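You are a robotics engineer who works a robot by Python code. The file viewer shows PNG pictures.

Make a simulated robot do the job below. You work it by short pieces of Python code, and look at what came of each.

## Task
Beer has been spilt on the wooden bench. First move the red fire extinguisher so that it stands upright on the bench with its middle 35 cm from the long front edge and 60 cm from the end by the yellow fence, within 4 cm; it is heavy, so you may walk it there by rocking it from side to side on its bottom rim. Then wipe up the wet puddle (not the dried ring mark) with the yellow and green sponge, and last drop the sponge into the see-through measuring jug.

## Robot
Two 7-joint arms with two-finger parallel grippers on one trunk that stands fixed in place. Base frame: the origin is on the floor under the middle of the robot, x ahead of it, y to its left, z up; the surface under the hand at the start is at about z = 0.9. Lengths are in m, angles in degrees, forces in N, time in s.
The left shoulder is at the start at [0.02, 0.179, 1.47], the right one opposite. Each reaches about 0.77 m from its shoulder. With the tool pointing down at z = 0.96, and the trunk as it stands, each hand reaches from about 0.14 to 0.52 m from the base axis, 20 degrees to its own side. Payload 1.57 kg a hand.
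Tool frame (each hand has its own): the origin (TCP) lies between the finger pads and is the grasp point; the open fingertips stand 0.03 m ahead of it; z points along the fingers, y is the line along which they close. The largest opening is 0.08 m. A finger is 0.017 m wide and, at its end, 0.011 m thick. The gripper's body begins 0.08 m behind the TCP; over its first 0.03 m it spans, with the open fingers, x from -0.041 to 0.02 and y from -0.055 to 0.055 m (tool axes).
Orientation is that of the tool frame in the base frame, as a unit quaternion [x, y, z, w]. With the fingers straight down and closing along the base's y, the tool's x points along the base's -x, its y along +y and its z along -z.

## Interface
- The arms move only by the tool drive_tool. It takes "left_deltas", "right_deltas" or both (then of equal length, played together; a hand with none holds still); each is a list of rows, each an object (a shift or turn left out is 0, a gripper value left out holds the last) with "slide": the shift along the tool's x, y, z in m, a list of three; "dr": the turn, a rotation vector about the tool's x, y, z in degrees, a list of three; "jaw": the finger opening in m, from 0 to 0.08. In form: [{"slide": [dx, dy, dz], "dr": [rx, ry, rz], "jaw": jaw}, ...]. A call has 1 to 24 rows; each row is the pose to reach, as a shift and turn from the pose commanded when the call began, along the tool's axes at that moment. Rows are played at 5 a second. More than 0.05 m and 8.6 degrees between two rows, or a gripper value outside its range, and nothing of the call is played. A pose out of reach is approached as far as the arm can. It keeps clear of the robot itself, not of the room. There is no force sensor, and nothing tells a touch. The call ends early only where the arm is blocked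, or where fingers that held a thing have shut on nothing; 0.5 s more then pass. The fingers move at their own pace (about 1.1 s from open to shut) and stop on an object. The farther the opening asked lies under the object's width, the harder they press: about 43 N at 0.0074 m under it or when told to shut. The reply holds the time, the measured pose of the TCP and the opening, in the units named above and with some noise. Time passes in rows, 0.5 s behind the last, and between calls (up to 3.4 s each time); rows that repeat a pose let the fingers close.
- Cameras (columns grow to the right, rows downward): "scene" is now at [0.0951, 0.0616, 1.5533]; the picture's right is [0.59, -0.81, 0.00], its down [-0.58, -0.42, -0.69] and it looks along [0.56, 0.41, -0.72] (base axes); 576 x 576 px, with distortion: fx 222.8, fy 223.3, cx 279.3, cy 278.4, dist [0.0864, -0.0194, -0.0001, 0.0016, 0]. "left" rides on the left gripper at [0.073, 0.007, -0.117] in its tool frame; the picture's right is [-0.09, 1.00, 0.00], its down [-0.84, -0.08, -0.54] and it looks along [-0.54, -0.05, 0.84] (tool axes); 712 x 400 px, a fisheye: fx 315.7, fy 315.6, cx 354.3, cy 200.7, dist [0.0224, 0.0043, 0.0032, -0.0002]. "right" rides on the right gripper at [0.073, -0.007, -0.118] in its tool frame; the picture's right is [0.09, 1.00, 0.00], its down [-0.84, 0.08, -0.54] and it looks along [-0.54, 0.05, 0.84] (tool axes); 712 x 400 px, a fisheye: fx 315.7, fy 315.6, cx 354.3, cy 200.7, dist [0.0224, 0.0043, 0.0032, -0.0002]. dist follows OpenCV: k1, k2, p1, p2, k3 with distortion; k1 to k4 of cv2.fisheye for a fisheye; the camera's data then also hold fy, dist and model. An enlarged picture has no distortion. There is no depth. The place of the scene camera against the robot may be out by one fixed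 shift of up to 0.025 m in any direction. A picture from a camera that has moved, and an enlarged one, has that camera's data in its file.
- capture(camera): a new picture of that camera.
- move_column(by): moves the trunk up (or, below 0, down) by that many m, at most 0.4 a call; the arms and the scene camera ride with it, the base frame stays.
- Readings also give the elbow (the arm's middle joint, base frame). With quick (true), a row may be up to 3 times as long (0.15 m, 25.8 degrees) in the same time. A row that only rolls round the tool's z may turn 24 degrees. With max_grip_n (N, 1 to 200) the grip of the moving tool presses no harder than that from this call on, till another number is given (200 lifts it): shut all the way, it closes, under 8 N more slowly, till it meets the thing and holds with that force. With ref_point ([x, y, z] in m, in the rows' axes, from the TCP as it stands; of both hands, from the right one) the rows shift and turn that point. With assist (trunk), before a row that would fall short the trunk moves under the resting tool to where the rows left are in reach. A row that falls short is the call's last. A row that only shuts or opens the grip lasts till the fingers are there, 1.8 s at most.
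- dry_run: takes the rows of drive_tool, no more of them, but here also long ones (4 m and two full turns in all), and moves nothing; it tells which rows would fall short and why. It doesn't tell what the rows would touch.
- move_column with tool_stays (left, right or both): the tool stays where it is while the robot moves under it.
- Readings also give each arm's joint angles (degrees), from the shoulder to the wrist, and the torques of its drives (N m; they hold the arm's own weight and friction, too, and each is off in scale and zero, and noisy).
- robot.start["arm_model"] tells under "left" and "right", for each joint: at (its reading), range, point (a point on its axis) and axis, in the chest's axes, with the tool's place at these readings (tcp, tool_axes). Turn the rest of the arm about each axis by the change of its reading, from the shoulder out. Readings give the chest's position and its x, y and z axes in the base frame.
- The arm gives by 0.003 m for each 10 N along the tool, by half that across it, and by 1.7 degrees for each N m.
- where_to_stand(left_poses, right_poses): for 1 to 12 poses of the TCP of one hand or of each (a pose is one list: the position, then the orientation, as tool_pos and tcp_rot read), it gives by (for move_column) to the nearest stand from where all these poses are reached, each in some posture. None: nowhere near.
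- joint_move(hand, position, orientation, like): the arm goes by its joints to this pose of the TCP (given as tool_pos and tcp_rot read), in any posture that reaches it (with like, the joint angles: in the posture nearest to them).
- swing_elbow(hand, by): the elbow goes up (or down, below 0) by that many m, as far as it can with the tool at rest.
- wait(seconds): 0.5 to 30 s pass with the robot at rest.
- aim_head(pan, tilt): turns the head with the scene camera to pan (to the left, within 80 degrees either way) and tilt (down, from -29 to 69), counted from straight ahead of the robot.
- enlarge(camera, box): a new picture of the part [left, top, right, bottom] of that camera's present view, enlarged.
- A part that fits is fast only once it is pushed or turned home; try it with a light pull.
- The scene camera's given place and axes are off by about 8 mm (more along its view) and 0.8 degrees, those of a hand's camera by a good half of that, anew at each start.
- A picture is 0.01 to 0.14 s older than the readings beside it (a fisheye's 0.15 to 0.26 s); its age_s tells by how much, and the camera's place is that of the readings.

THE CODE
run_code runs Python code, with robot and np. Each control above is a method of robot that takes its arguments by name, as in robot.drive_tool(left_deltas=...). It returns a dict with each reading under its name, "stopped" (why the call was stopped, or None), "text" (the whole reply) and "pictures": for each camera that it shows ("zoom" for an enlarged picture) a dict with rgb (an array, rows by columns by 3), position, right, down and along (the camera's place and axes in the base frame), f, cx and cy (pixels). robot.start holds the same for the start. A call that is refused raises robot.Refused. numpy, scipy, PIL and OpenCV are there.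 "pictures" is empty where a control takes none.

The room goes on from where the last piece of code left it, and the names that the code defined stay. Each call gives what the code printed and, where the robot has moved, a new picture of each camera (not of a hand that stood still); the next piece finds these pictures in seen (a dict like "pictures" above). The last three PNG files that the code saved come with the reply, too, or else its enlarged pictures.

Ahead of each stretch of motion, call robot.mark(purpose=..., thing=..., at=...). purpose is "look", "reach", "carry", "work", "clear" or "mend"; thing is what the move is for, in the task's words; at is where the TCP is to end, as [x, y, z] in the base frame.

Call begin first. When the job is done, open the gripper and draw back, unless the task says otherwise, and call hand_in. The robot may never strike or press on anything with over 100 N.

Request:
begin()

```text
The code runs in /workdir/runs/start0.
t: 0.0
left_tool_pos: [0.372, 0.4121, 1.3179]
left_tcp_rot: [-0.001, 1.0, 0.0, 0.0]
left_gripper_width: 0.0799
left_joint angles: [-30.8, 112.8, 23.9, 93.4, 109.2, -80.4, 12.3]
left_joint torques: [8.27, 8.37, 4.99, -1.91, 0.04, -0.03, 0.05]
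left_elbow: [0.1041, 0.4437, 1.5631]
right_tool_pos: [0.3994, 0.0373, 1.3649]
right_tcp_rot: [-0.001, 1.0, 0.0, -0.001]
right_gripper_width: 0.0799
right_joint angles: [102.4, 12.1, -85.6, 85.7, -78.3, 97.8, -105.0]
right_joint torques: [13.05, 1.06, 6.38, -0.09, 0.04, -0.12, 0.02]
right_elbow: [0.3041, -0.2112, 1.537]
trunk travel left (down, up): [-0.523, 0.047]
chest position: [0.0009, -0.0, 1.4693]
chest axes: [[1.0, 0.0, 0.0], [0.0, 1.0, 0.0], [0.0, 0.0, 1.0]]
head pan, tilt: [35.9, 46.1]
at 0 s; pictures: scene, right, left
```

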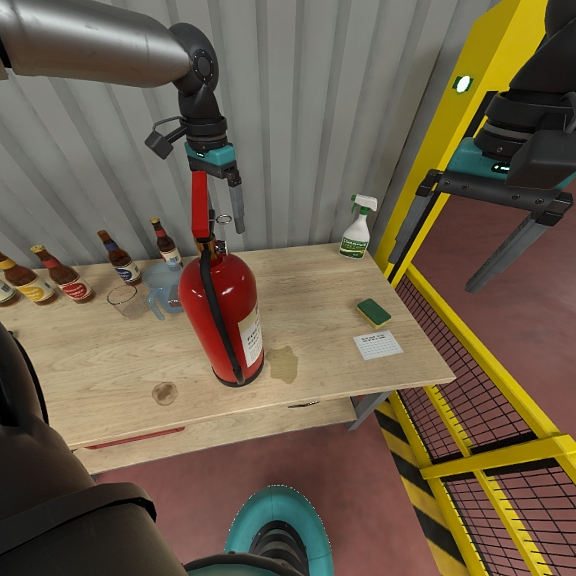

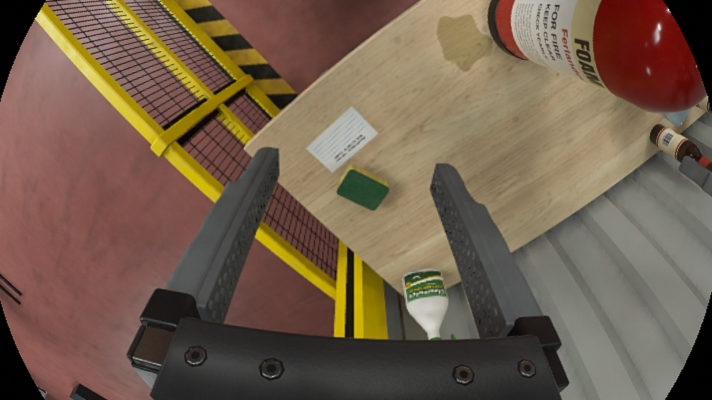

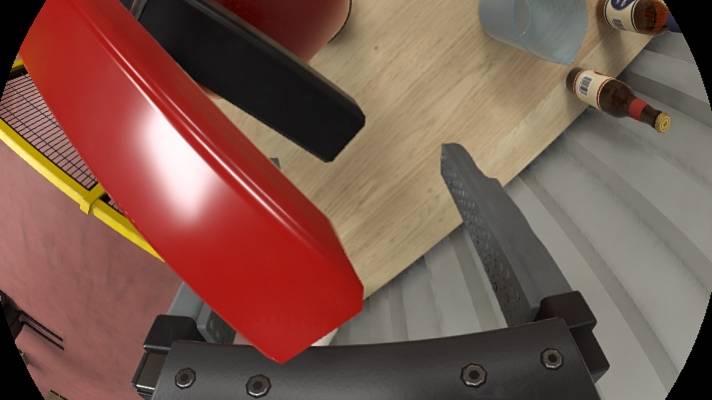

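```python
import numpy as np, cv2, json
from PIL import Image
S=robot.start
print(S.keys())
for k,p in S['pictures'].items():
    print(k,{a:(b if a!='rgb' else b.shape) for a,b in p.items()})
print(S['arm_model'])
print(S['text'])
```

```text
dict_keys(['stopped', 'text', 't', 'left_tool_pos', 'left_tcp_rot', 'left_gripper_width', 'left_joint angles', 'left_joint torques', 'left_elbow', 'right_tool_pos', 'right_tcp_rot', 'right_gripper_width', 'right_joint angles', 'right_joint torques', 'right_elbow', 'trunk travel left (down, up)', 'chest position', 'chest axes', 'head pan, tilt', 'pictures', 'arm_model'])
scene {'position': array([0.0951, 0.0616, 1.5533]), 'right': array([ 0.5864, -0.81  ,  0.    ]), 'down': array([-0.5835, -0.4224, -0.6936]), 'along': array([ 0.5619,  0.4067, -0.7204]), 'f': 222.8, 'cx': 279.3, 'cy': 278.4, 'fy': 223.3, 'dist': array([ 0.0864, -0.0194, -0.0001,  0.0016,  0.    ]), 'model': 'radial', 'age_s': 0.089, 'rgb': (576, 576, 3)}
right {'position': array([0.3259, 0.0306, 1.4849]), 'right': array([-9.150e-02,  9.958e-01, -1.000e-04]), 'down': array([0.8365, 0.077 , 0.5426]), 'along': array([ 0.5403,  0.0496, -0.84  ]), 'f': 315.7, 'cx': 354.3, 'cy': 200.7, 'fy': 315.6, 'dist': array([ 0.0224,  0.0043,  0.0032, -0.0002]), 'model': 'fisheye', 'age_s': 0.24, 'rgb': (400, 712, 3)}
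left {'position': array([0.2981, 0.4199, 1.4339]), 'right': array([ 0.0906,  0.9959, -0.0016]), 'down': array([ 0.8369, -0.0752,  0.5421]), 'along': array([ 0.5398, -0.0505, -0.8403]), 'f': 315.7, 'cx': 354.3, 'cy': 200.7, 'fy': 315.6, 'dist': array([ 0.0224,  0.0043,  0.0032, -0.0002]), 'model': 'fisheye', 'age_s': 0.212, 'rgb': (400, 712, 3)}
{'left': {'at': [-30.78, 112.78, 23.89, 93.36, 109.16, -80.39, 12.34], 'range': [[-66.0, 170.0], [-23.0, 147.0], [-147.0, 147.0], [2.0, 144.0], [-164.0, 164.0], [-115.0, 115.0], [-172.0, 172.0]], 'point': [[0.02, 0.1132, 0.0], [0.02, 0.1792, 0.0], [0.0373, 0.2598, 0.0291], [0.1053, 0.4433, 0.0927], [0.1954, 0.451, 0.0875], [0.3715, 0.4125, 0.0572], [0.3715, 0.4125, 0.0022]], 'axis': [[0.0, -1.0, 0.0], [0.8592, 0.0, -0.5117], [-0.1981, -0.922, -0.3326], [-0.0834, 0.354, -0.9315], [-0.9633, 0.2105, 0.1663], [-0.2135, -0.9769, 0.0002], [-0.0006, 0.0003, 1.0]], 'slides': [False, False, False, False, False, False, False], 'tcp': [0.3716, 0.4124, -0.1528], 'tool_axes': [[-1.0, -0.0003, -0.0006], [-0.0003, 1.0, -0.0003], [0.0006, -0.0003, -1.0]]}, 'right': {'at': [102.42, 12.06, -85.59, 85.74, -78.3, 97.77, -105.04], 'range': [[-66.0, 170.0], [-23.0, 147.0], [-147.0, 147.0], [2.0, 144.0], [-164.0, 164.0], [-115.0, 115.0], [-172.0, 172.0]], 'point': [[0.02, -0.1132, 0.0], [0.02, -0.1792, 0.0], [0.1034, -0.1975, 0.0184], [0.3034, -0.2124, 0.0647], [0.3521, -0.1381, 0.082], [0.3991, 0.0368, 0.1067], [0.3991, 0.0368, 0.0517]], 'axis': [[0.0, -1.0, 0.0], [0.2151, 0.0, -0.9766], [0.955, -0.2089, 0.2104], [-0.2302, -0.0752, 0.9702], [0.2574, 0.9568, 0.1352], [-0.9657, 0.2597, 0.0001], [-0.0001, 0.0001, -1.0]], 'slides': [False, False, False, False, False, False, False], 'tcp': [0.3991, 0.0368, -0.1033], 'tool_axes': [[-1.0, 0.0002, 0.0001], [0.0002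, 1.0, 0.0001], [-0.0001, 0.0001, -1.0]]}}
t: 0.0
left_tool_pos: [0.372, 0.4121, 1.3179]
left_tcp_rot: [-0.001, 1.0, 0.0, 0.0]
left_gripper_width: 0.0799
left_joint angles: [-30.8, 112.8, 23.9, 93.4, 109.2, -80.4, 12.3]
left_joint torques: [8.27, 8.37, 4.99, -1.91, 0.04, -0.03, 0.05]
left_elbow: [0.1041, 0.4437, 1.5631]
right_tool_pos: [0.3994, 0.0373, 1.3649]
right_tcp_rot: [-0.001, 1.0, 0.0, -0.001]
right_gripper_width: 0.0799
right_joint angles: [102.4, 12.1, -85.6, 85.7, -78.3, 97.8, -105.0]
right_joint torques: [13.05, 1.06, 6.38, -0.09, 0.04, -0.12, 0.02]
right_elbow: [0.3041, -0.2112, 1.537]
trunk travel left (down, up): [-0.523, 0.047]
chest position: [0.0009, -0.0, 1.4693]
chest axes: [[1.0, 0.0, 0.0], [0.0, 1.0, 0.0], [0.0, 0.0, 1.0]]
head pan, tilt: [35.9, 46.1]
at 0 s; pictures: none, as the robot has not moved
```

```python
z1=robot.enlarge(camera='scene',box=[120,150,360,400])
z2=robot.enlarge(camera='scene',box=[250,180,480,430])
z3=robot.enlarge(camera='scene',box=[0,200,260,480])
for z in (z1,z2,z3):
    p=z['pictures']['zoom']; print({a:(b if a!='rgb' else b.shape) for a,b in p.items()})
```

```text
{'position': array([0.0951, 0.0616, 1.5533]), 'right': array([ 0.5864, -0.81  ,  0.    ]), 'down': array([-0.5835, -0.4224, -0.6936]), 'along': array([ 0.5619,  0.4067, -0.7204]), 'f': 527.7, 'cx': 376.1, 'cy': 295.4, 'age_s': 0.089, 'rgb': (576, 576, 3)}
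{'position': array([0.0951, 0.0616, 1.5533]), 'right': array([ 0.5864, -0.81  ,  0.    ]), 'down': array([-0.5835, -0.4224, -0.6936]), 'along': array([ 0.5619,  0.4067, -0.7204]), 'f': 528.3, 'cx': 97.6, 'cy': 229.0, 'age_s': 0.089, 'rgb': (576, 576, 3)}
{'position': array([0.0951, 0.0616, 1.5533]), 'right': array([ 0.5864, -0.81  ,  0.    ]), 'down': array([-0.5835, -0.4224, -0.6936]), 'along': array([ 0.5619,  0.4067, -0.7204]), 'f': 478.1, 'cx': 586.0, 'cy': 166.0, 'age_s': 0.089, 'rgb': (576, 576, 3)}
at 0 s; pictures: 002_zoom.png, 003_zoom.png, 004_zoom.png
```

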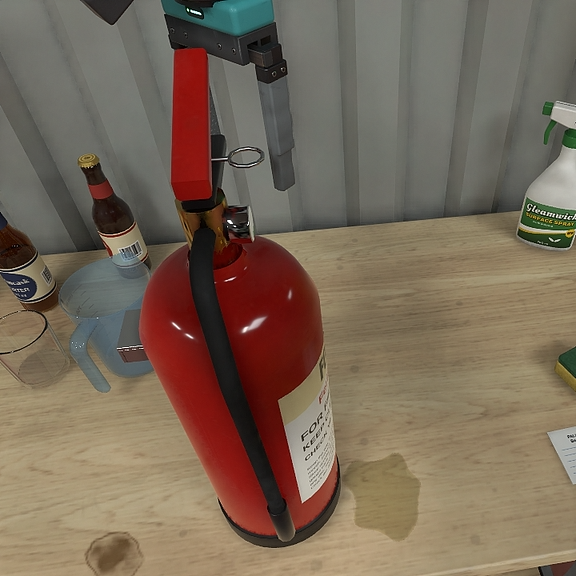

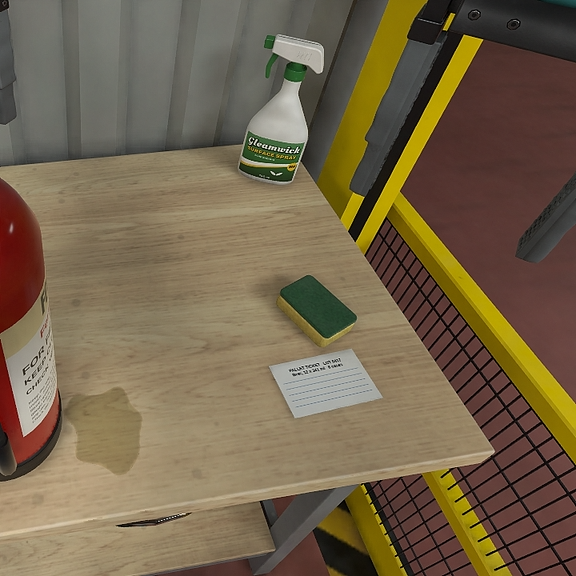

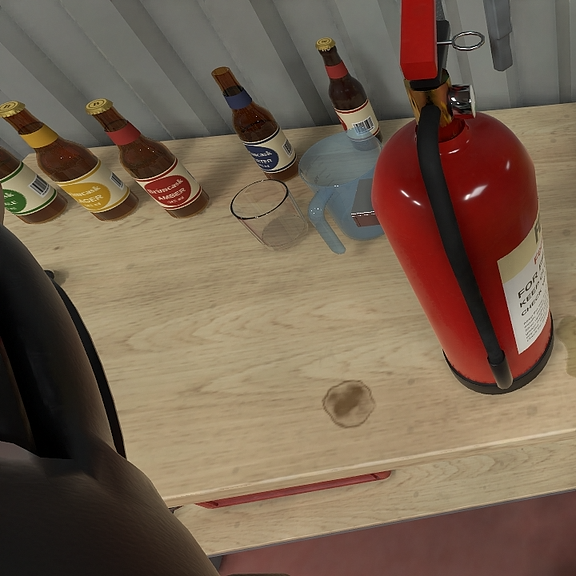

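```python
from scipy.spatial.transform import Rotation as Rot
from scipy.optimize import least_squares
np.set_printoptions(precision=4,suppress=True,linewidth=150)
def Kof(p): return np.array([[p['f'],0,p['cx']],[0,p.get('fy',p['f']),p['cy']],[0,0,1.]])
def Rof(p):
    M=np.array([p['right'],p['down'],p['along']],float).T
    u,s,vt=np.linalg.svd(M); return u@vt
def ray(p,uv):
    uv=np.array(uv,float).reshape(-1,1,2)
    m=p.get('model')
    if m=='fisheye': n=cv2.fisheye.undistortPoints(uv,Kof(p),np.array(p['dist'],float))
    elif m=='radial': n=cv2.undistortPointsIter(uv,Kof(p),np.array(p['dist'],float),None,None,(3,100,1e-9))
    else: n=cv2.undistortPoints(uv,Kof(p),None)
    n=n.reshape(-1,2); d=np.c_[n,np.ones(len(n))]@Rof(p).T
    return d/np.linalg.norm(d,axis=1,keepdims=True)
def onz(p,uv,z):
    d=ray(p,uv); o=np.array(p['position']); t=(z-o[2])/d[:,2]
    return (o+d*t[:,None]).squeeze()
def proj(p,X):
    X=np.array(X,float).reshape(-1,3); c=(X-np.array(p['position']))@Rof(p)
    m=p.get('model')
    if m=='fisheye': uv,_=cv2.fisheye.projectPoints(c.reshape(-1,1,3),np.zeros(3),np.zeros(3),Kof(p),np.array(p['dist'],float))
    else: uv,_=cv2.projectPoints(c,np.zeros(3),np.zeros(3),Kof(p),np.array(p['dist'],float) if m=='radial' else None)
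    return uv.reshape(-1,2)
def tri(obs):
    A=np.zeros((3,3));b=np.zeros(3)
    for p,uv in obs:
        d=ray(p,uv)[0];P=np.eye(3)-np.outer(d,d);A+=P;b+=P@np.array(p['position'])
    X=np.linalg.solve(A,b)
    return X,[float(np.linalg.norm(np.cross(X-np.array(p['position']),ray(p,uv)[0]))) for p,uv in obs]
def zoom(cam,box):
    return robot.enlarge(camera=cam,box=list(map(int,box)))['pictures']['zoom']
def save(img,name,s=1):
    im=Image.fromarray(img)
    if s!=1: im=im.resize((int(im.width*s),int(im.height*s)),Image.LANCZOS)
    im.save(name)
P0=S['pictures']
Z1,Z2,Z3=[z['pictures']['zoom'] for z in (z1,z2,z3)]
R1=zoom('right',[230,70,430,270]); R2=zoom('right',[410,0,610,200]); R3=zoom('right',[340,180,540,380])
for p in (R1,R2,R3): print({a:(b if a!='rgb' else b.shape) for a,b in p.items()})
```

```text
{'position': array([0.3259, 0.0306, 1.4849]), 'right': array([-0.0915,  0.9958, -0.0001]), 'down': array([0.8365, 0.077 , 0.5426]), 'along': array([ 0.5403,  0.0496, -0.84  ]), 'f': 1021.6, 'cx': 448.1, 'cy': 471.8, 'age_s': 0.24, 'rgb': (712, 712, 3)}
{'position': array([0.3259, 0.0306, 1.4849]), 'right': array([-0.0915,  0.9958, -0.0001]), 'down': array([0.8365, 0.077 , 0.5426]), 'along': array([ 0.5403,  0.0496, -0.84  ]), 'f': 680.2, 'cx': -121.4, 'cy': 683.8, 'age_s': 0.24, 'rgb': (712, 712, 3)}
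{'position': array([0.3259, 0.0306, 1.4849]), 'right': array([-0.0915,  0.9958, -0.0001]), 'down': array([0.8365, 0.077 , 0.5426]), 'along': array([ 0.5403,  0.0496, -0.84  ]), 'f': 893.3, 'cx': 45.0, 'cy': 66.7, 'age_s': 0.24, 'rgb': (712, 712, 3)}
at 0 s; pictures: 005_zoom.png, 006_zoom.png, 007_zoom.png
```

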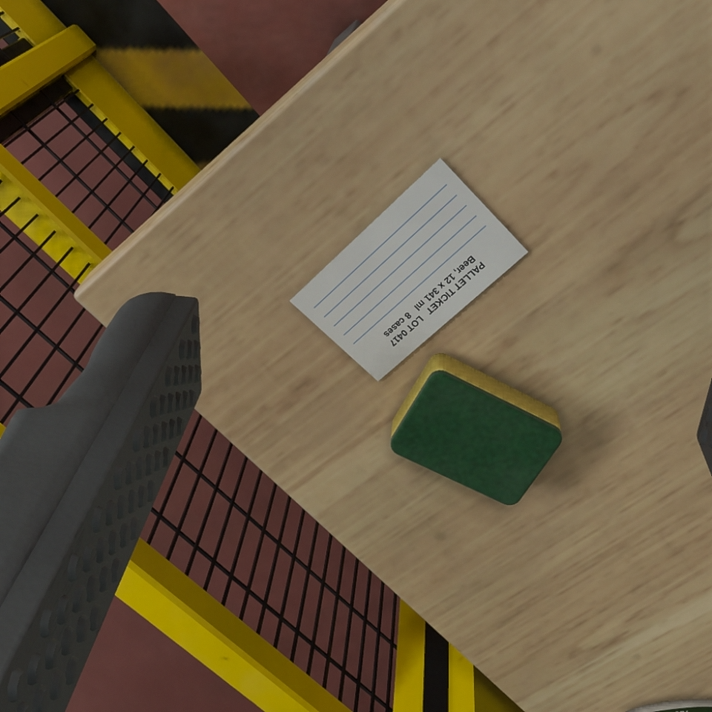

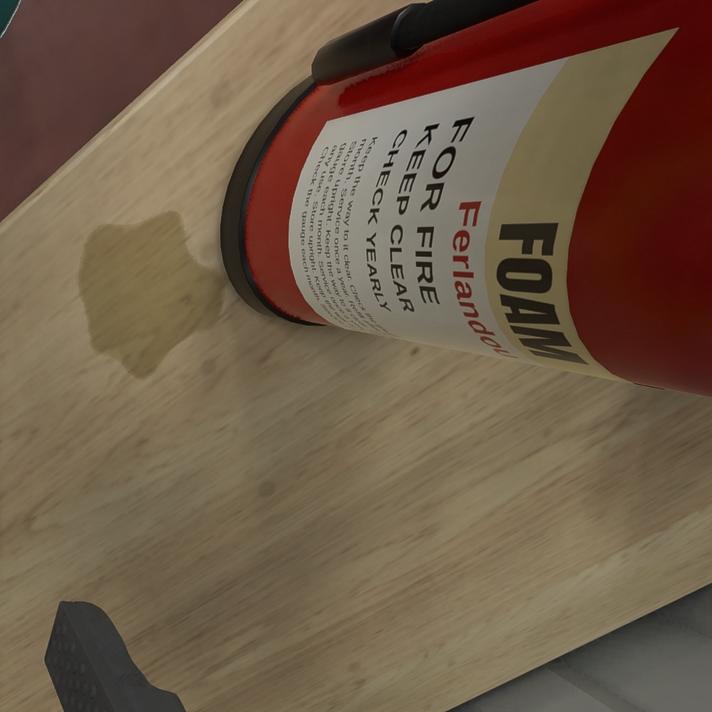

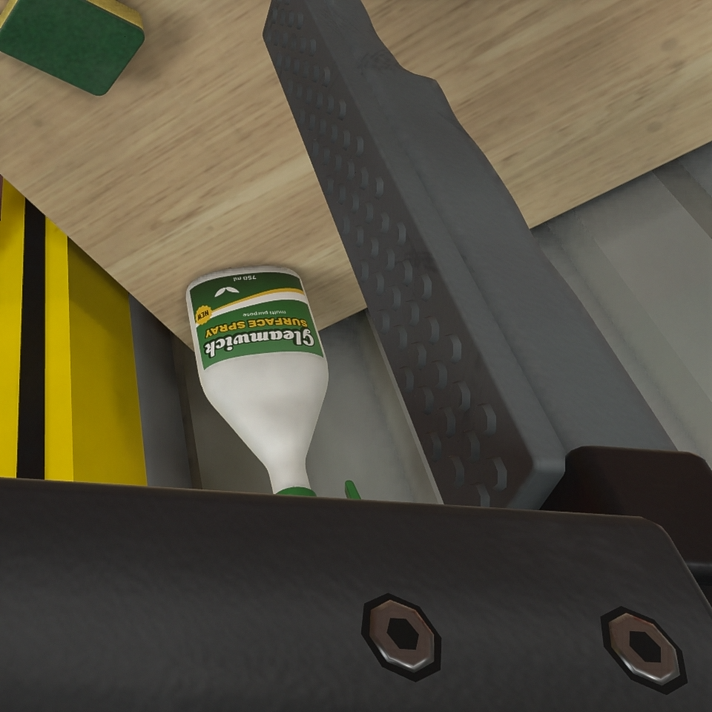

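```python
pairs=[((270,365),(528,253)),((353,349),(378,380)),((382,397),(290,300)),((295,418),(441,158)),((494,452),(76,294))]
for a,b in pairs:
    print(tri([(Z2,a),(R1,b)]), onz(Z2,a,0.9), onz(R1,b,0.9))
L1=zoom('left',[460,0,700,180]); L2=zoom('left',[0,0,400,400])
Z4=zoom('scene',[160,160,270,280])
```

```text
(array([0.5453, 0.0933, 0.8862]), [0.00702328759455384, 0.007023287594553943]) [0.5333 0.086  0.9   ] [0.5424 0.0985 0.9   ]
(array([0.6468, 0.0061, 0.8763]), [0.007121140880897711, 0.0071211408808976315]) [0.6255 0.0014 0.9   ] [0.6362 0.0137 0.9   ]
(array([ 0.5987, -0.0522,  0.8694]), [0.005201490263454148, 0.005201490263454178]) [ 0.5755 -0.0521  0.9   ] [ 0.5858 -0.0432  0.9   ]
(array([0.4952, 0.0354, 0.879 ]), [0.00679875446957412, 0.006798754469574151]) [0.4811 0.0298 0.9   ] [0.4909 0.0417 0.9   ]
(array([ 0.614 , -0.1941,  0.8566]), [0.004886392562146733, 0.004886392562146589]) [ 0.5823 -0.183   0.9   ] [ 0.5939 -0.1738  0.9   ]
at 0 s; pictures: 008_zoom.png, 009_zoom.png, 010_zoom.png
```

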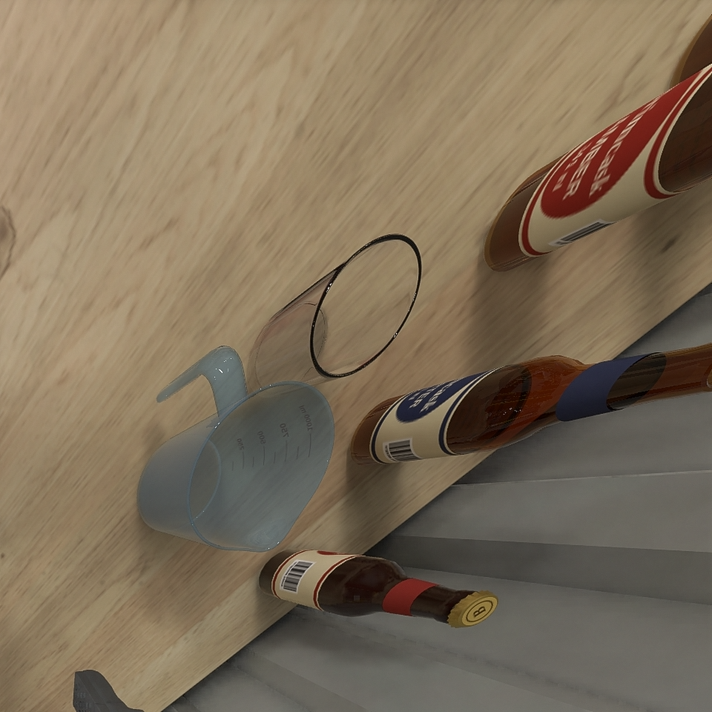

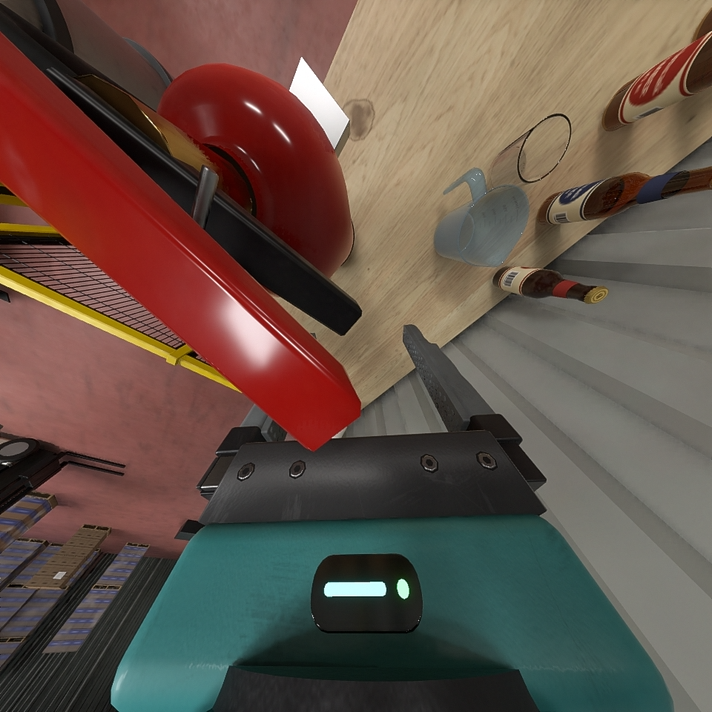

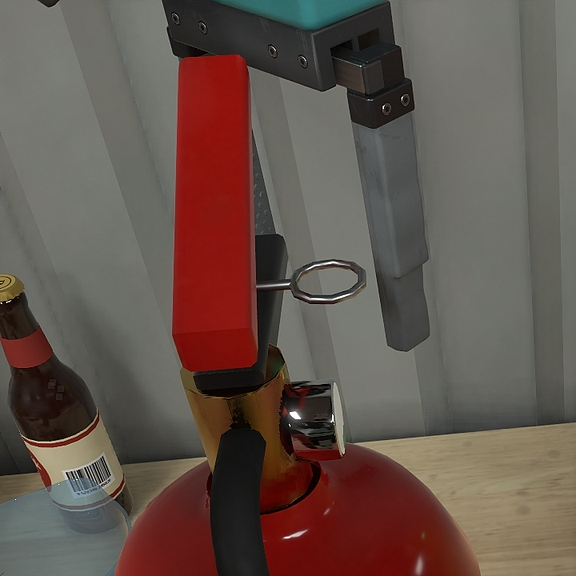

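```python
print(onz(Z1,[(280,546),(220,505),(341,480),(320,530),(240,535)],0.9))
print(onz(R2,[(221,240),(240,295),(300,325),(240,150),(300,85)],0.9))
Z5=zoom('scene',[195,315,305,415])
Z6=zoom('scene',[130,205,230,325])
R4=zoom('right',[560,0,712,200])
```

```text
[[0.2059 0.2817 0.9   ]
 [0.1978 0.3755 0.9   ]
 [0.3113 0.2738 0.9   ]
 [0.2476 0.2553 0.9   ]
 [0.187  0.329  0.9   ]]
[[0.3007 0.2758 0.9   ]
 [0.3328 0.3025 0.9   ]
 [0.3479 0.3556 0.9   ]
 [0.2498 0.2701 0.9   ]
 [0.2137 0.2964 0.9   ]]
at 0 s; pictures: 011_zoom.png, 012_zoom.png, 013_zoom.png
```

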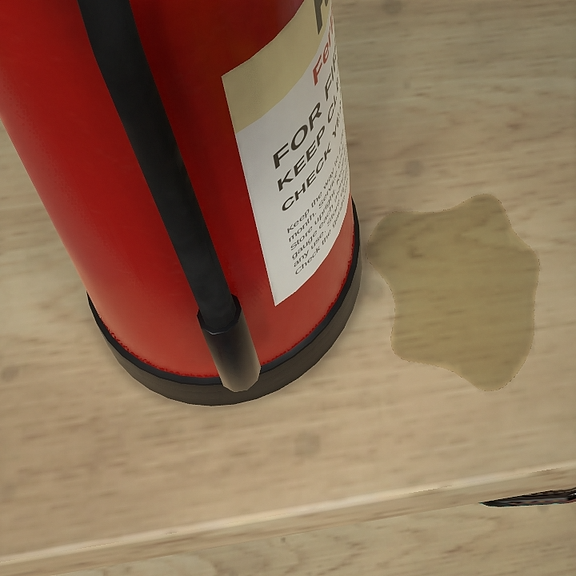

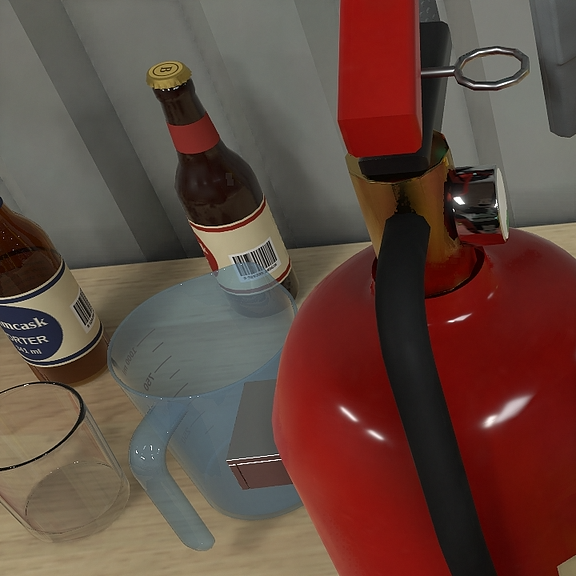

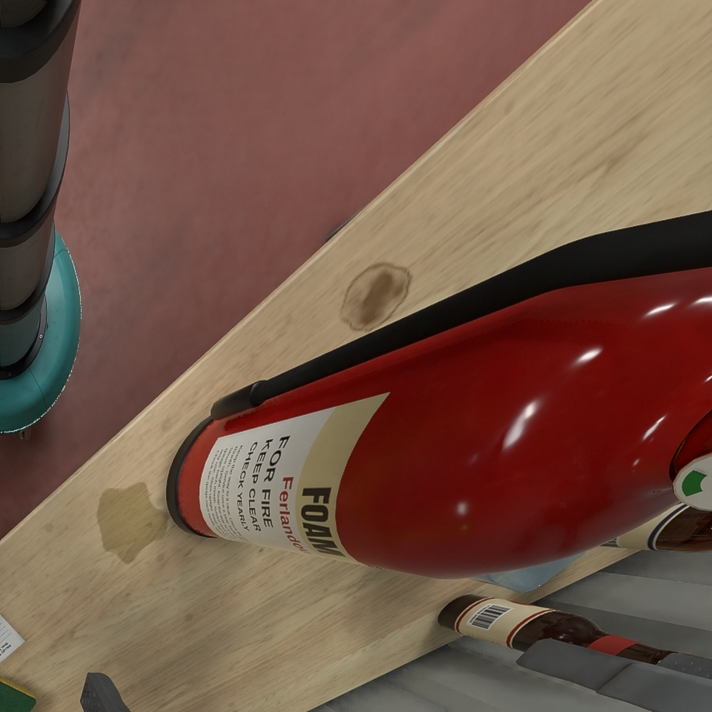

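```python
def ortho(plist,z,x0=-0.4,x1=1.05,y0=-0.3,y1=1.15,res=0.0015):
    xs=np.arange(x1,x0,-res); ys=np.arange(y1,y0,-res)
    X,Y=np.meshgrid(xs,ys,indexing='ij'); W=np.c_[X.ravel(),Y.ravel(),np.full(X.size,z)]
    out=np.zeros(X.shape+(3,),np.uint8)
    for p in plist:
        c=(W-np.array(p['position']))@Rof(p)
        if p.get('model') is None:
            zz=np.where(c[:,2]>1e-3,c[:,2],1e-3)
            uv=np.c_[c[:,0]/zz*p['f']+p['cx'],c[:,1]/zz*p.get('fy',p['f'])+p['cy']]
        else: uv=proj(p,W)
        h,w=p['rgb'].shape[:2]
        ok=((c[:,2]>0.01)&(uv[:,0]>=0)&(uv[:,0]<w-1)&(uv[:,1]>=0)&(uv[:,1]<h-1)).reshape(X.shape)
        im=cv2.remap(p['rgb'],uv[:,0].reshape(X.shape).astype('f4'),uv[:,1].reshape(X.shape).astype('f4'),cv2.INTER_LINEAR)
        out[ok]=im[ok]
    return out,(lambda r,c:np.array([x1-r*res,y1-c*res,z]))
ZS=[zoom('scene',[a,b,a+140,b+140]) for a in (0,110,220,330) for b in (215,330)]
RS=[zoom('right',[a,b,a+160,b+160]) for a,b in ((230,60),(330,0),(330,150),(450,0),(450,120),(552,30))]
LS=[zoom('left',[a,b,a+160,b+160]) for a,b in ((310,0),(310,140),(440,0),(440,110),(552,0))]
oS,tf=ortho(ZS,0.9);oR,_=ortho([R4]+RS,0.9);oL,_=ortho([L2,L1]+LS,0.9)
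save(oS,'oS.png');save(oR,'oR.png');save(oL,'oL.png')
```

```text
at 0 s; pictures: oS.png, oR.png, oL.png
```

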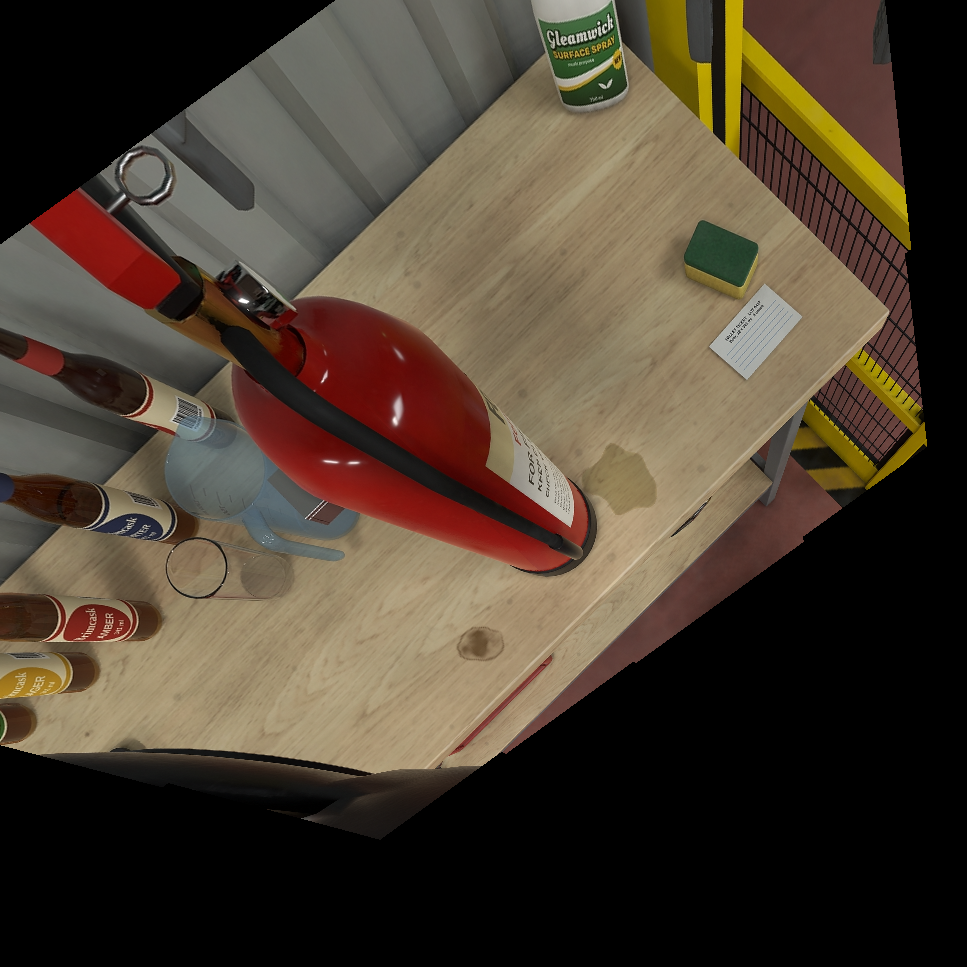

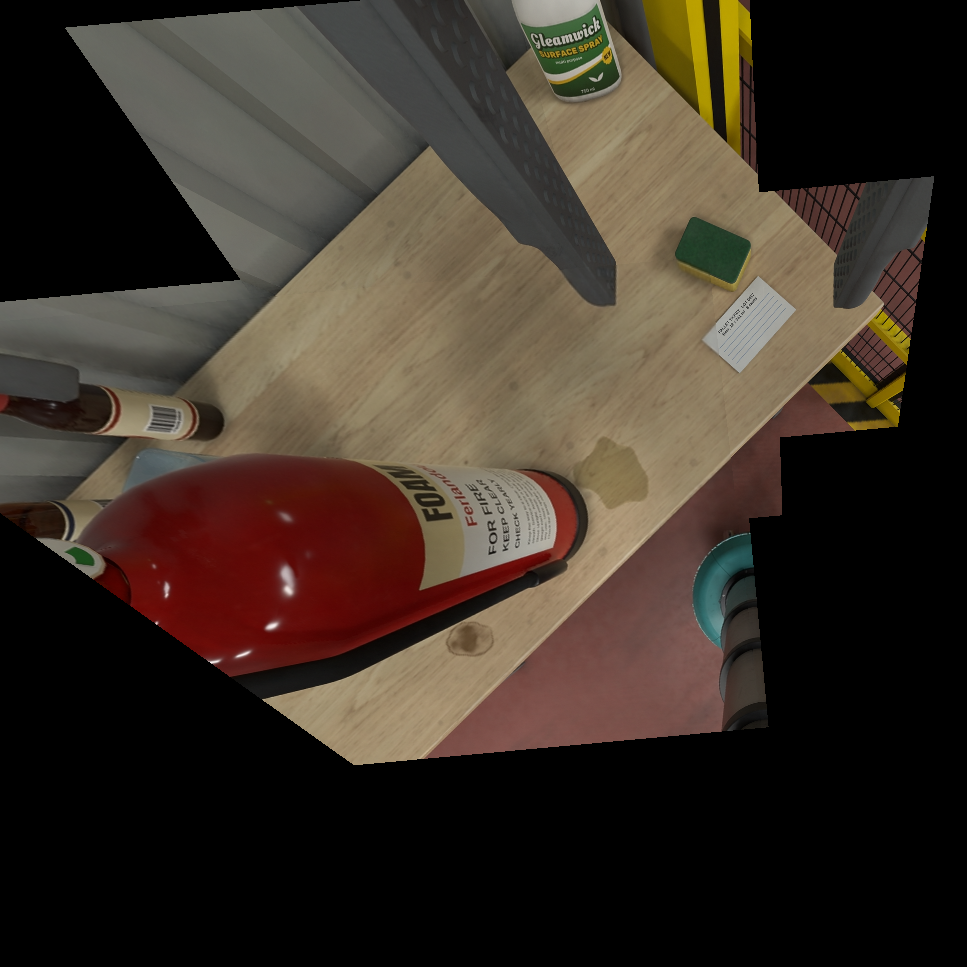

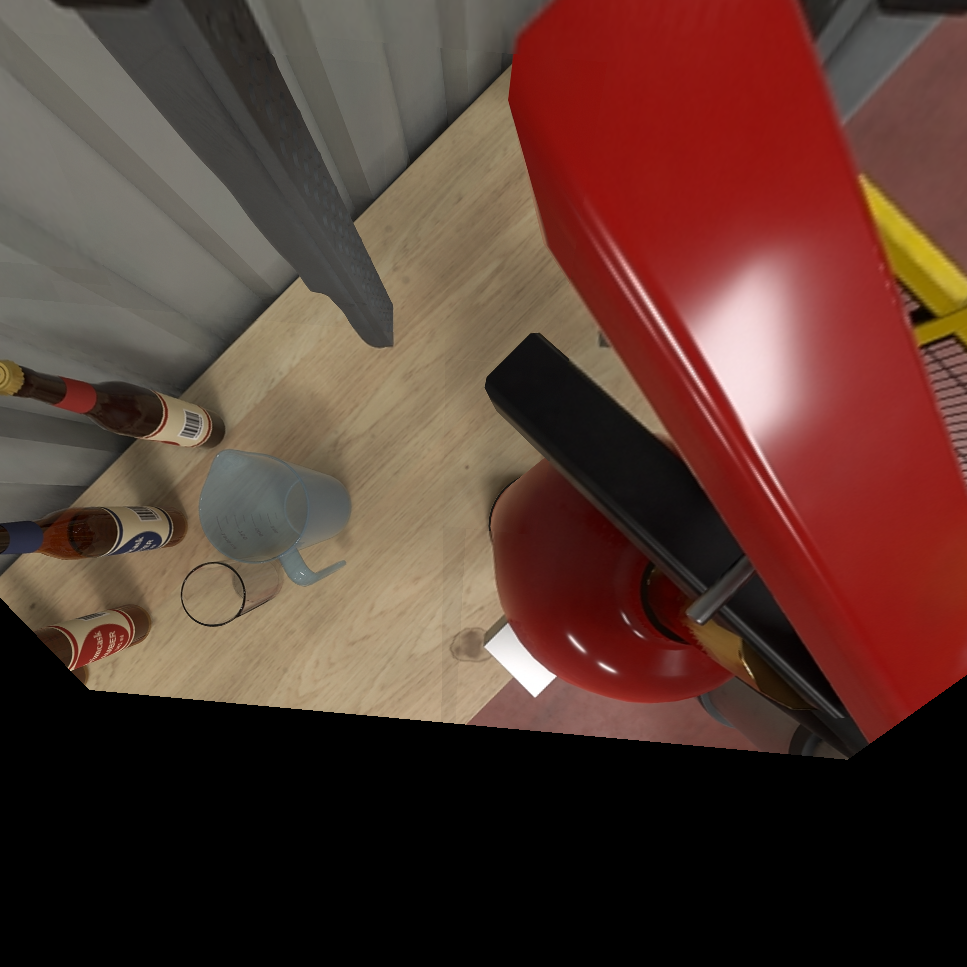

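```python
def hp(im):
    g=cv2.cvtColor(im,cv2.COLOR_RGB2GRAY).astype('f4'); g=np.log(g+5)
    return cv2.GaussianBlur(g,(0,0),1.0)-cv2.GaussianBlur(g,(0,0),6)
def woodmask(im):
    h=cv2.cvtColor(im,cv2.COLOR_RGB2HSV)
    return ((h[...,0]>10)&(h[...,0]<30)&(h[...,1]>40)&(h[...,1]<150)&(h[...,2]>70))
def match(a,b,w=24,s=14,step=20,thr=0.7):
    A,B=hp(a),hp(b);ma,mb=woodmask(a),woodmask(b);out=[]
    for r in range(w+s+4,a.shape[0]-w-s-4,step):
        for c in range(w+s+4,a.shape[1]-w-s-4,step):
            if ma[r-w-4:r+w+4,c-w-4:c+w+4].mean()<0.995 or mb[r-w:r+w,c-w:c+w].mean()<0.95: continue
            m=cv2.matchTemplate(B[r-w-s:r+w+s,c-w-s:c+w+s],A[r-w:r+w,c-w:c+w],cv2.TM_CCOEFF_NORMED)
            i,j=np.unravel_index(m.argmax(),m.shape)
            if m[i,j]<thr or min(i,j)==0 or max(i,j)==2*s: continue
            gy=(m[i+1,j]-m[i-1,j])/2;gx=(m[i,j+1]-m[i,j-1])/2
            H=np.array([[m[i+1,j]-2*m[i,j]+m[i-1,j],(m[i+1,j+1]-m[i+1,j-1]-m[i-1,j+1]+m[i-1,j-1])/4],[0,m[i,j+1]-2*m[i,j]+m[i,j-1]]]);H[1,0]=H[0,1]
            d=-np.linalg.solve(H,[gy,gx])
            if np.abs(d).max()>1: continue
            out.append((r,c,r+i-s+d[0],c+j-s+d[1],m[i,j]))
    return np.array(out)
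mSR=match(oS,oR);mSL=match(oS,oL);mRL=match(oR,oL)
for m in (mSR,mSL,mRL): print(len(m),np.median(m[:,2:4]-m[:,:2],0),np.std(m[:,2:4]-m[:,:2],0))
print(mRL)
Z7=zoom('scene',[200,170,280,250]);Z8=zoom('scene',[375,190,505,310])
```

```text
117 [-7.6922 -8.2104] [1.6172 1.2423]
82 [ 0.2154 -9.086 ] [3.2968 1.4161]
73 [ 5.1988 -0.1819] [1.2149 0.8706]
[[222.     402.     226.637  399.9212   0.9701]
 [222.     422.     226.2559 420.       0.9589]
 [222.     442.     226.1633 439.9165   0.9514]
 [242.     402.     245.9623 400.9178   0.7144]
 [242.     422.     246.5888 420.0689   0.9476]
 [242.     442.     246.3144 440.1502   0.9256]
 [242.     462.     246.1514 460.1195   0.9367]
 [262.     422.     266.6668 420.3164   0.9274]
 [262.     442.     266.1343 440.5752   0.9139]
 [262.     462.     265.9526 460.546    0.9482]
 [262.     482.     265.9747 480.4018   0.964 ]
 [282.     422.     286.0897 421.1384   0.7748]
 [282.     442.     286.1072 440.6796   0.9432]
 [282.     462.     285.8771 460.6964   0.9665]
 [282.     482.     285.8718 480.5199   0.9736]
 [282.     502.     285.3267 500.8869   0.9772]
 [282.     522.     285.0359 521.025    0.8695]
 [302.     442.     306.131  440.7803   0.952 ]
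 [302.     462.     305.8234 460.7596   0.9601]
 [302.     482.     305.7685 480.5917   0.9647]
 [302.     502.     305.2438 500.8943   0.9413]
 [302.     522.     303.1612 522.7541   0.709 ]
 [322.     302.     328.2713 300.799    0.9485]
 [322.     442.     326.2256 441.0505   0.9455]
 [322.     462.     325.9583 461.0037   0.9507]
 [322.     482.     325.4081 481.0147   0.7627]
 [342.     282.     348.6937 281.5059   0.9527]
 [342.     302.     348.3015 301.5301   0.9476]
 [342.     322.     348.6951 320.6829   0.7971]
 [342.     422.     345.7803 422.7893   0.727 ]
 [342.     442.     346.8926 441.1247   0.9329]
 [342.     462.     346.3272 460.7932   0.7178]
 [362.     262.     368.9436 261.838    0.9691]
 [362.     282.     368.6832 281.7342   0.9493]
 [362.     302.     368.4253 301.7099   0.9576]
 [362.     322.     368.1424 321.6343   0.9441]
 [362.     342.     369.0822 340.6372   0.7314]
 [362.     422.     367.0321 421.8181   0.9349]
 [362.     442.     367.0055 441.3099   0.9211]
 [382.     242.     387.9484 243.2437   0.9098]
 [382.     262.     388.9906 261.9573   0.9672]
 [382.     282.     388.8219 281.8921   0.9577]
 [382.     302.     388.5339 301.9311   0.9395]
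 [382.     322.     388.3023 321.9484   0.9477]
 [382.     342.     388.0766 341.9546   0.9587]
 [382.     362.     387.8727 361.943    0.9573]
 [382.     382.     387.6623 381.8803   0.9546]
 [382.     402.     387.3162 401.9604   0.9728]
 [382.     422.     387.1988 421.9251   0.9672]
 [382.     442.     386.9839 441.8488   0.9227]
 [402.     262.     409.1348 262.1378   0.9589]
 [402.     282.     408.8527 282.1426   0.9424]
 [402.     302.     408.5186 302.3008   0.9072]
 [402.     322.     408.4088 322.1458   0.9227]
 [402.     342.     408.1779 342.1726   0.9547]
 [402.     362.     408.0702 362.116    0.9724]
 [402.     382.     407.8615 382.0965   0.9784]
 [402.     402.     407.6287 402.0313   0.9652]
 [402.     422.     407.2737 422.1971   0.946 ]
 [402.     442.     407.1128 442.129    0.9362]
 [422.     262.     428.1326 263.2818   0.8541]
 [422.     282.     428.8313 282.4963   0.8988]
 [422.     302.     428.3399 302.8481   0.9125]
 [422.     322.     428.1715 322.6879   0.9465]
 [422.     342.     428.0709 342.5284   0.9587]
 [422.     362.     428.1333 362.351    0.9613]
 [422.     382.     427.8566 382.3196   0.9762]
 [422.     402.     427.2871 402.7257   0.9726]
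 [422.     422.     427.1315 422.6251   0.9497]
 [422.     442.     427.0573 442.4016   0.9382]
 [422.     462.     427.3577 461.7067   0.8531]
 [442.     442.     446.8227 442.8642   0.8088]
 [442.     462.     446.6963 462.6661   0.8798]]
at 0 s; pictures: 033_zoom.png, 034_zoom.png
```

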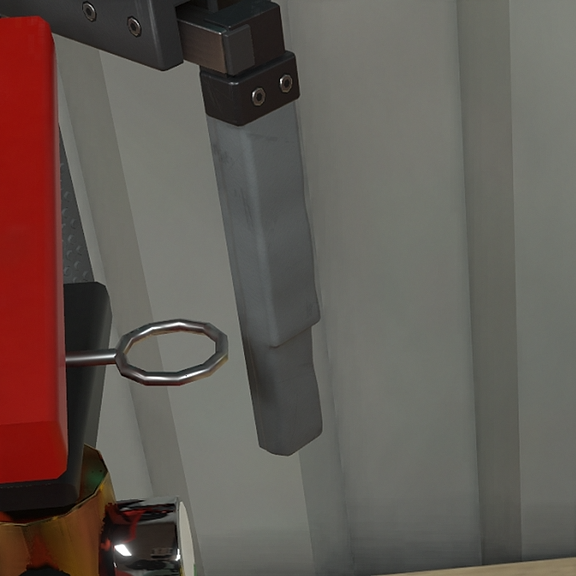

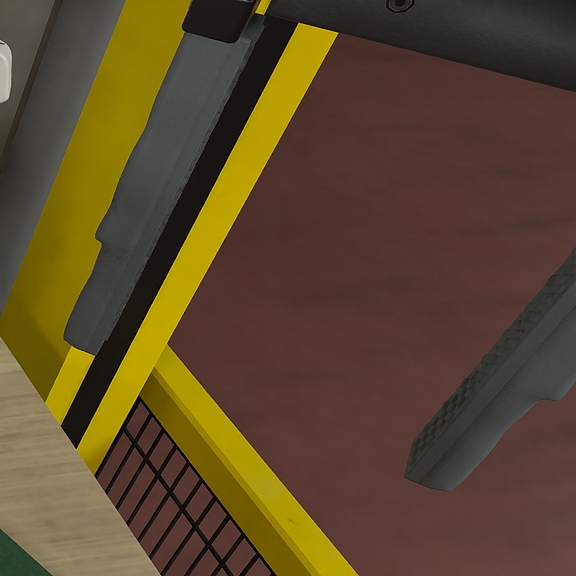

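```python
def pose(r,h): return np.array(r[h+'_tool_pos'],float),Rot.from_quat(r[h+'_tcp_rot'])
def tipP(r,h,sx,sy,z=0.03,out=0):
    p,R=pose(r,h); return p+R.apply([sx*0.0085,sy*(r[h+'_gripper_width']/2+out),z])
print(proj(Z8,[tipP(S,'right',1,1),tipP(S,'right',1,-1),tipP(S,'right',-1,-1)]))
print(proj(Z7,[tipP(S,'left',1,-1),tipP(S,'left',1,-1,out=.011),tipP(S,'left',-1,-1,out=.011)]))
R5=zoom('right',[240,120,480,240]);L5=zoom('left',[240,110,480,230])
print(proj(R5,[tipP(S,'right',a,b) for b in(-1,1) for a in (1,-1)]))
print(proj(L5,[tipP(S,'left',a,b) for b in(-1,1) for a in (1,-1)]))
for i in range(4):
    r=robot.capture(camera='scene'); print(r['text'][:200], r['pictures']['scene']['position'])
```

```text
[[ 75.4301 330.5454]
 [369.1434 443.2871]
 [378.5636 407.6203]]
[[245.4249 416.9009]
 [273.4504 429.6289]
 [313.4683 402.637 ]]
[[122.9091 256.2215]
 [126.7227 338.7787]
 [554.3833 292.2986]
 [535.0685 371.0752]]
[[112.7266 336.0597]
 [132.9401 415.1035]
 [549.5367 298.8982]
 [546.0378 381.9697]]
taken [0.0951 0.0616 1.5533]
taken [0.0951 0.0616 1.5533]
taken [0.0951 0.0616 1.5533]
taken [0.0951 0.0616 1.5533]
at 0 s; pictures: 035_zoom.png, 036_zoom.png
```

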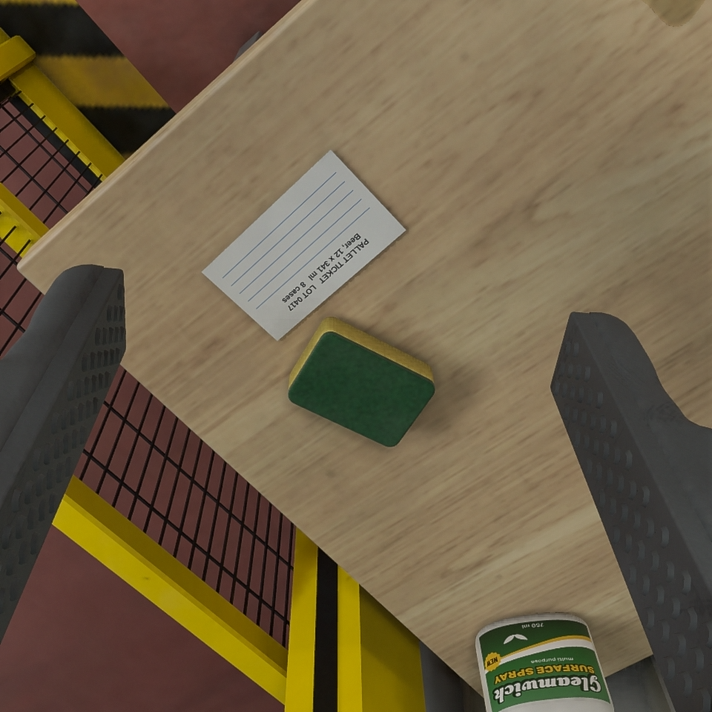

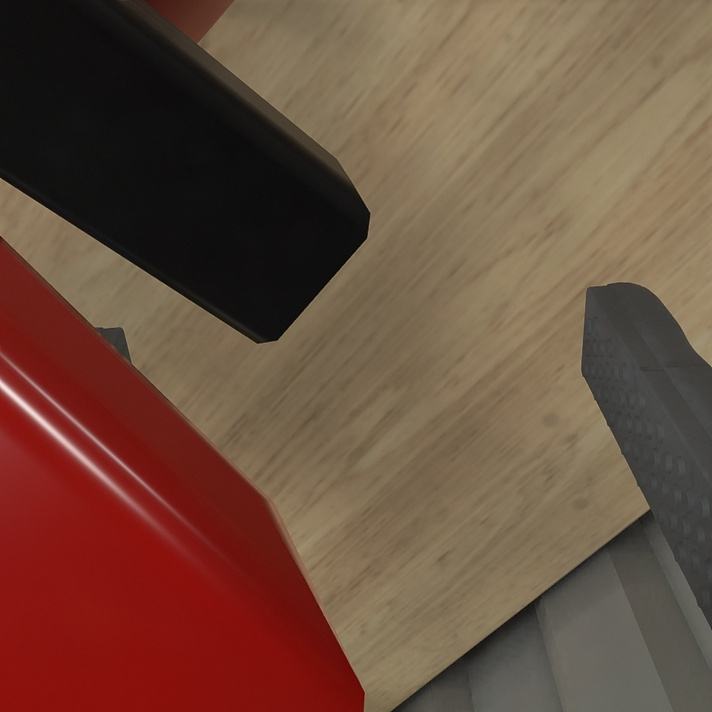

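```python
def corr(p,c):
    # c: 6 params in camera axes (shift, rotvec)
    R=Rof(p); q=dict(p); q['position']=np.array(p['position'])+R@c[:3]
    R2=R@Rot.from_rotvec(c[3:6]).as_matrix(); q['right'],q['down'],q['along']=R2.T
    return q
def camdir(p,W):
    d=(np.atleast_2d(W)-p['position'])@Rof(p); return d/np.linalg.norm(d,axis=1,keepdims=True)
def tfm(r,c): return np.c_[1.05-r*0.0015,1.15-c*0.0015,np.full(len(r),0.9)]
base={'scene':ZS[0],'right':RS[0],'left':LS[0]}
prs=[]
for m,a,b in ((mSR,'scene','right'),(mSL,'scene','left'),(mRL,'right','left')):
    m=m[m[:,4]>0.85]
    prs.append((a,base[a],camdir(base[a],tfm(m[:,0],m[:,1])),b,base[b],camdir(base[b],tfm(m[:,2],m[:,3]))))
fing=[('scene',Z8,'right',1,1,(96,355)),('scene',Z8,'right',1,-1,(404,478)),('scene',Z8,'right',-1,-1,(412,443)),('scene',Z7,'left',1,-1,(260,447)),
('right',R5,'right',1,-1,(123,269)),('right',R5,'right',-1,-1,(126,347)),('right',R5,'right',1,1,(571,312)),('right',R5,'right',-1,1,(551,386)),
('left',L5,'left',1,-1,(122,327)),('left',L5,'left',1,1,(587,288)),('left',L5,'left',-1,1,(582,372))]
idx={'scene':0,'right':6,'left':12}
def hit(q,dc,z):
    d=dc@Rof(q).T; return q['position']+d*((z-q['position'][2])/d[:,2])[:,None]
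def resid(x,verbose=False):
    z=x[18];res=[]
    for a,pa,da,b,pb,db in prs:
        e=(hit(corr(pa,x[idx[a]:]),da,z)-hit(corr(pb,x[idx[b]:]),db,z))[:,:2]
        res+=list(e.ravel()/0.001)
        if verbose: print(a,b,e.std(0))
    for cam,p,h,sx,sy,uv in fing:
        P,R=pose(S,h); W=P+R.apply([sx*x[19],sy*x[20],x[21]])
        q=corr(p,x[idx[cam]:]); d=ray(q,uv)[0]; e=np.cross(W-q['position'],d)
        res+=list(e/0.0007)
        if verbose: print(cam,h,e)
    res+=list(x[0:3]/0.015)+list(x[3:6]/np.radians(0.7))
    for o in (6,12): res+=list(x[o:o+3]/np.array([.003,.003,.005]))+list(x[o+3:o+6]/np.radians(0.4))
    res+=[(z-0.9)/0.02,(x[19]-0.008)/0.001,(x[20]-0.0403)/0.001,(x[21]-0.03)/0.001]
    return np.array(res)
x0=np.r_[np.zeros(18),0.9,0.0085,0.04,0.03]
sol=least_squares(resid,x0,loss='soft_l1',x_scale=0.01);X=sol.x;resid(X,True)
sd=np.sqrt(np.diag(np.linalg.inv(sol.jac.T@sol.jac)))
for k,o in idx.items(): print(k,X[o:o+3],np.degrees(X[o+3:o+6]),sd[o:o+3],np.degrees(sd[o+3:o+6]))
print(X[18:],sd[18:])
```

```text
scene right [0.0003 0.0003]
scene left [0.0003 0.0003]
right left [0.0004 0.0004]
scene right [-0.0001 -0.0008 -0.0002]
scene right [-0.0003 -0.0002 -0.0003]
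scene right [-0.0003 -0.0001 -0.0004]
scene left [-0.0006  0.0008  0.0003]
right right [0.0002 0.0002 0.0001]
right right [0.0002 0.0004 0.    ]
right right [ 0.0006 -0.0004  0.0001]
right right [ 0.0005 -0.0002  0.0002]
left left [0.0007 0.0004 0.0002]
left left [-0.0002 -0.0002 -0.0001]
left left [-0.0001 -0.0003 -0.0001]
scene [-0.005  -0.0071  0.0047] [ 0.2393  0.1352 -0.2294] [0.0012 0.001  0.0011] [0.0882 0.1249 0.0963]
right [-0.0013 -0.0033  0.0014] [-0.2412  0.0677 -0.333 ] [0.0005 0.0007 0.0014] [0.0826 0.1084 0.1071]
left [-0.0041  0.0005  0.0073] [-0.1799  0.0633  0.355 ] [0.0007 0.0007 0.0013] [0.0978 0.1552 0.1473]
[0.8995 0.0081 0.041  0.0297] [0.0018 0.0003 0.0003 0.001 ]
at 0 s; pictures: none, as the robot has not moved
```

```python
CAL={k:X[o:o+6].copy() for k,o in idx.items()}
def C(p,cam): return corr(p,CAL[cam])
def zc(cam,box): return C(zoom(cam,box),cam)
ZB=0.8997
cZS=[C(p,'scene') for p in ZS];cRS=[C(p,'right') for p in RS];cLS=[C(p,'left') for p in LS]
cZ1,cZ2,cZ3,cZ4,cZ5,cZ6,cZ7=[C(p,'scene') for p in (Z1,Z2,Z3,Z4,Z5,Z6,Z7)]
cR1,cR2,cR3,cR4,cR5=[C(p,'right') for p in (R1,R2,R3,R4,R5)]
cL1,cL2,cL5=[C(p,'left') for p in (L1,L2,L5)]
o1,t1=ortho(cZS,ZB,0.3,1.05,-0.25,0.5,0.00075);save(o1,'a.png')
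o2,t2=ortho(cZS,ZB,-0.15,0.6,0.0,0.75,0.00075);save(o2,'b.png')
o3,t3=ortho([cR4]+cRS,ZB,0.1,0.85,-0.25,0.5,0.00075);save(o3,'c.png')
```

```text
at 0 s; pictures: a.png, b.png, c.png
```

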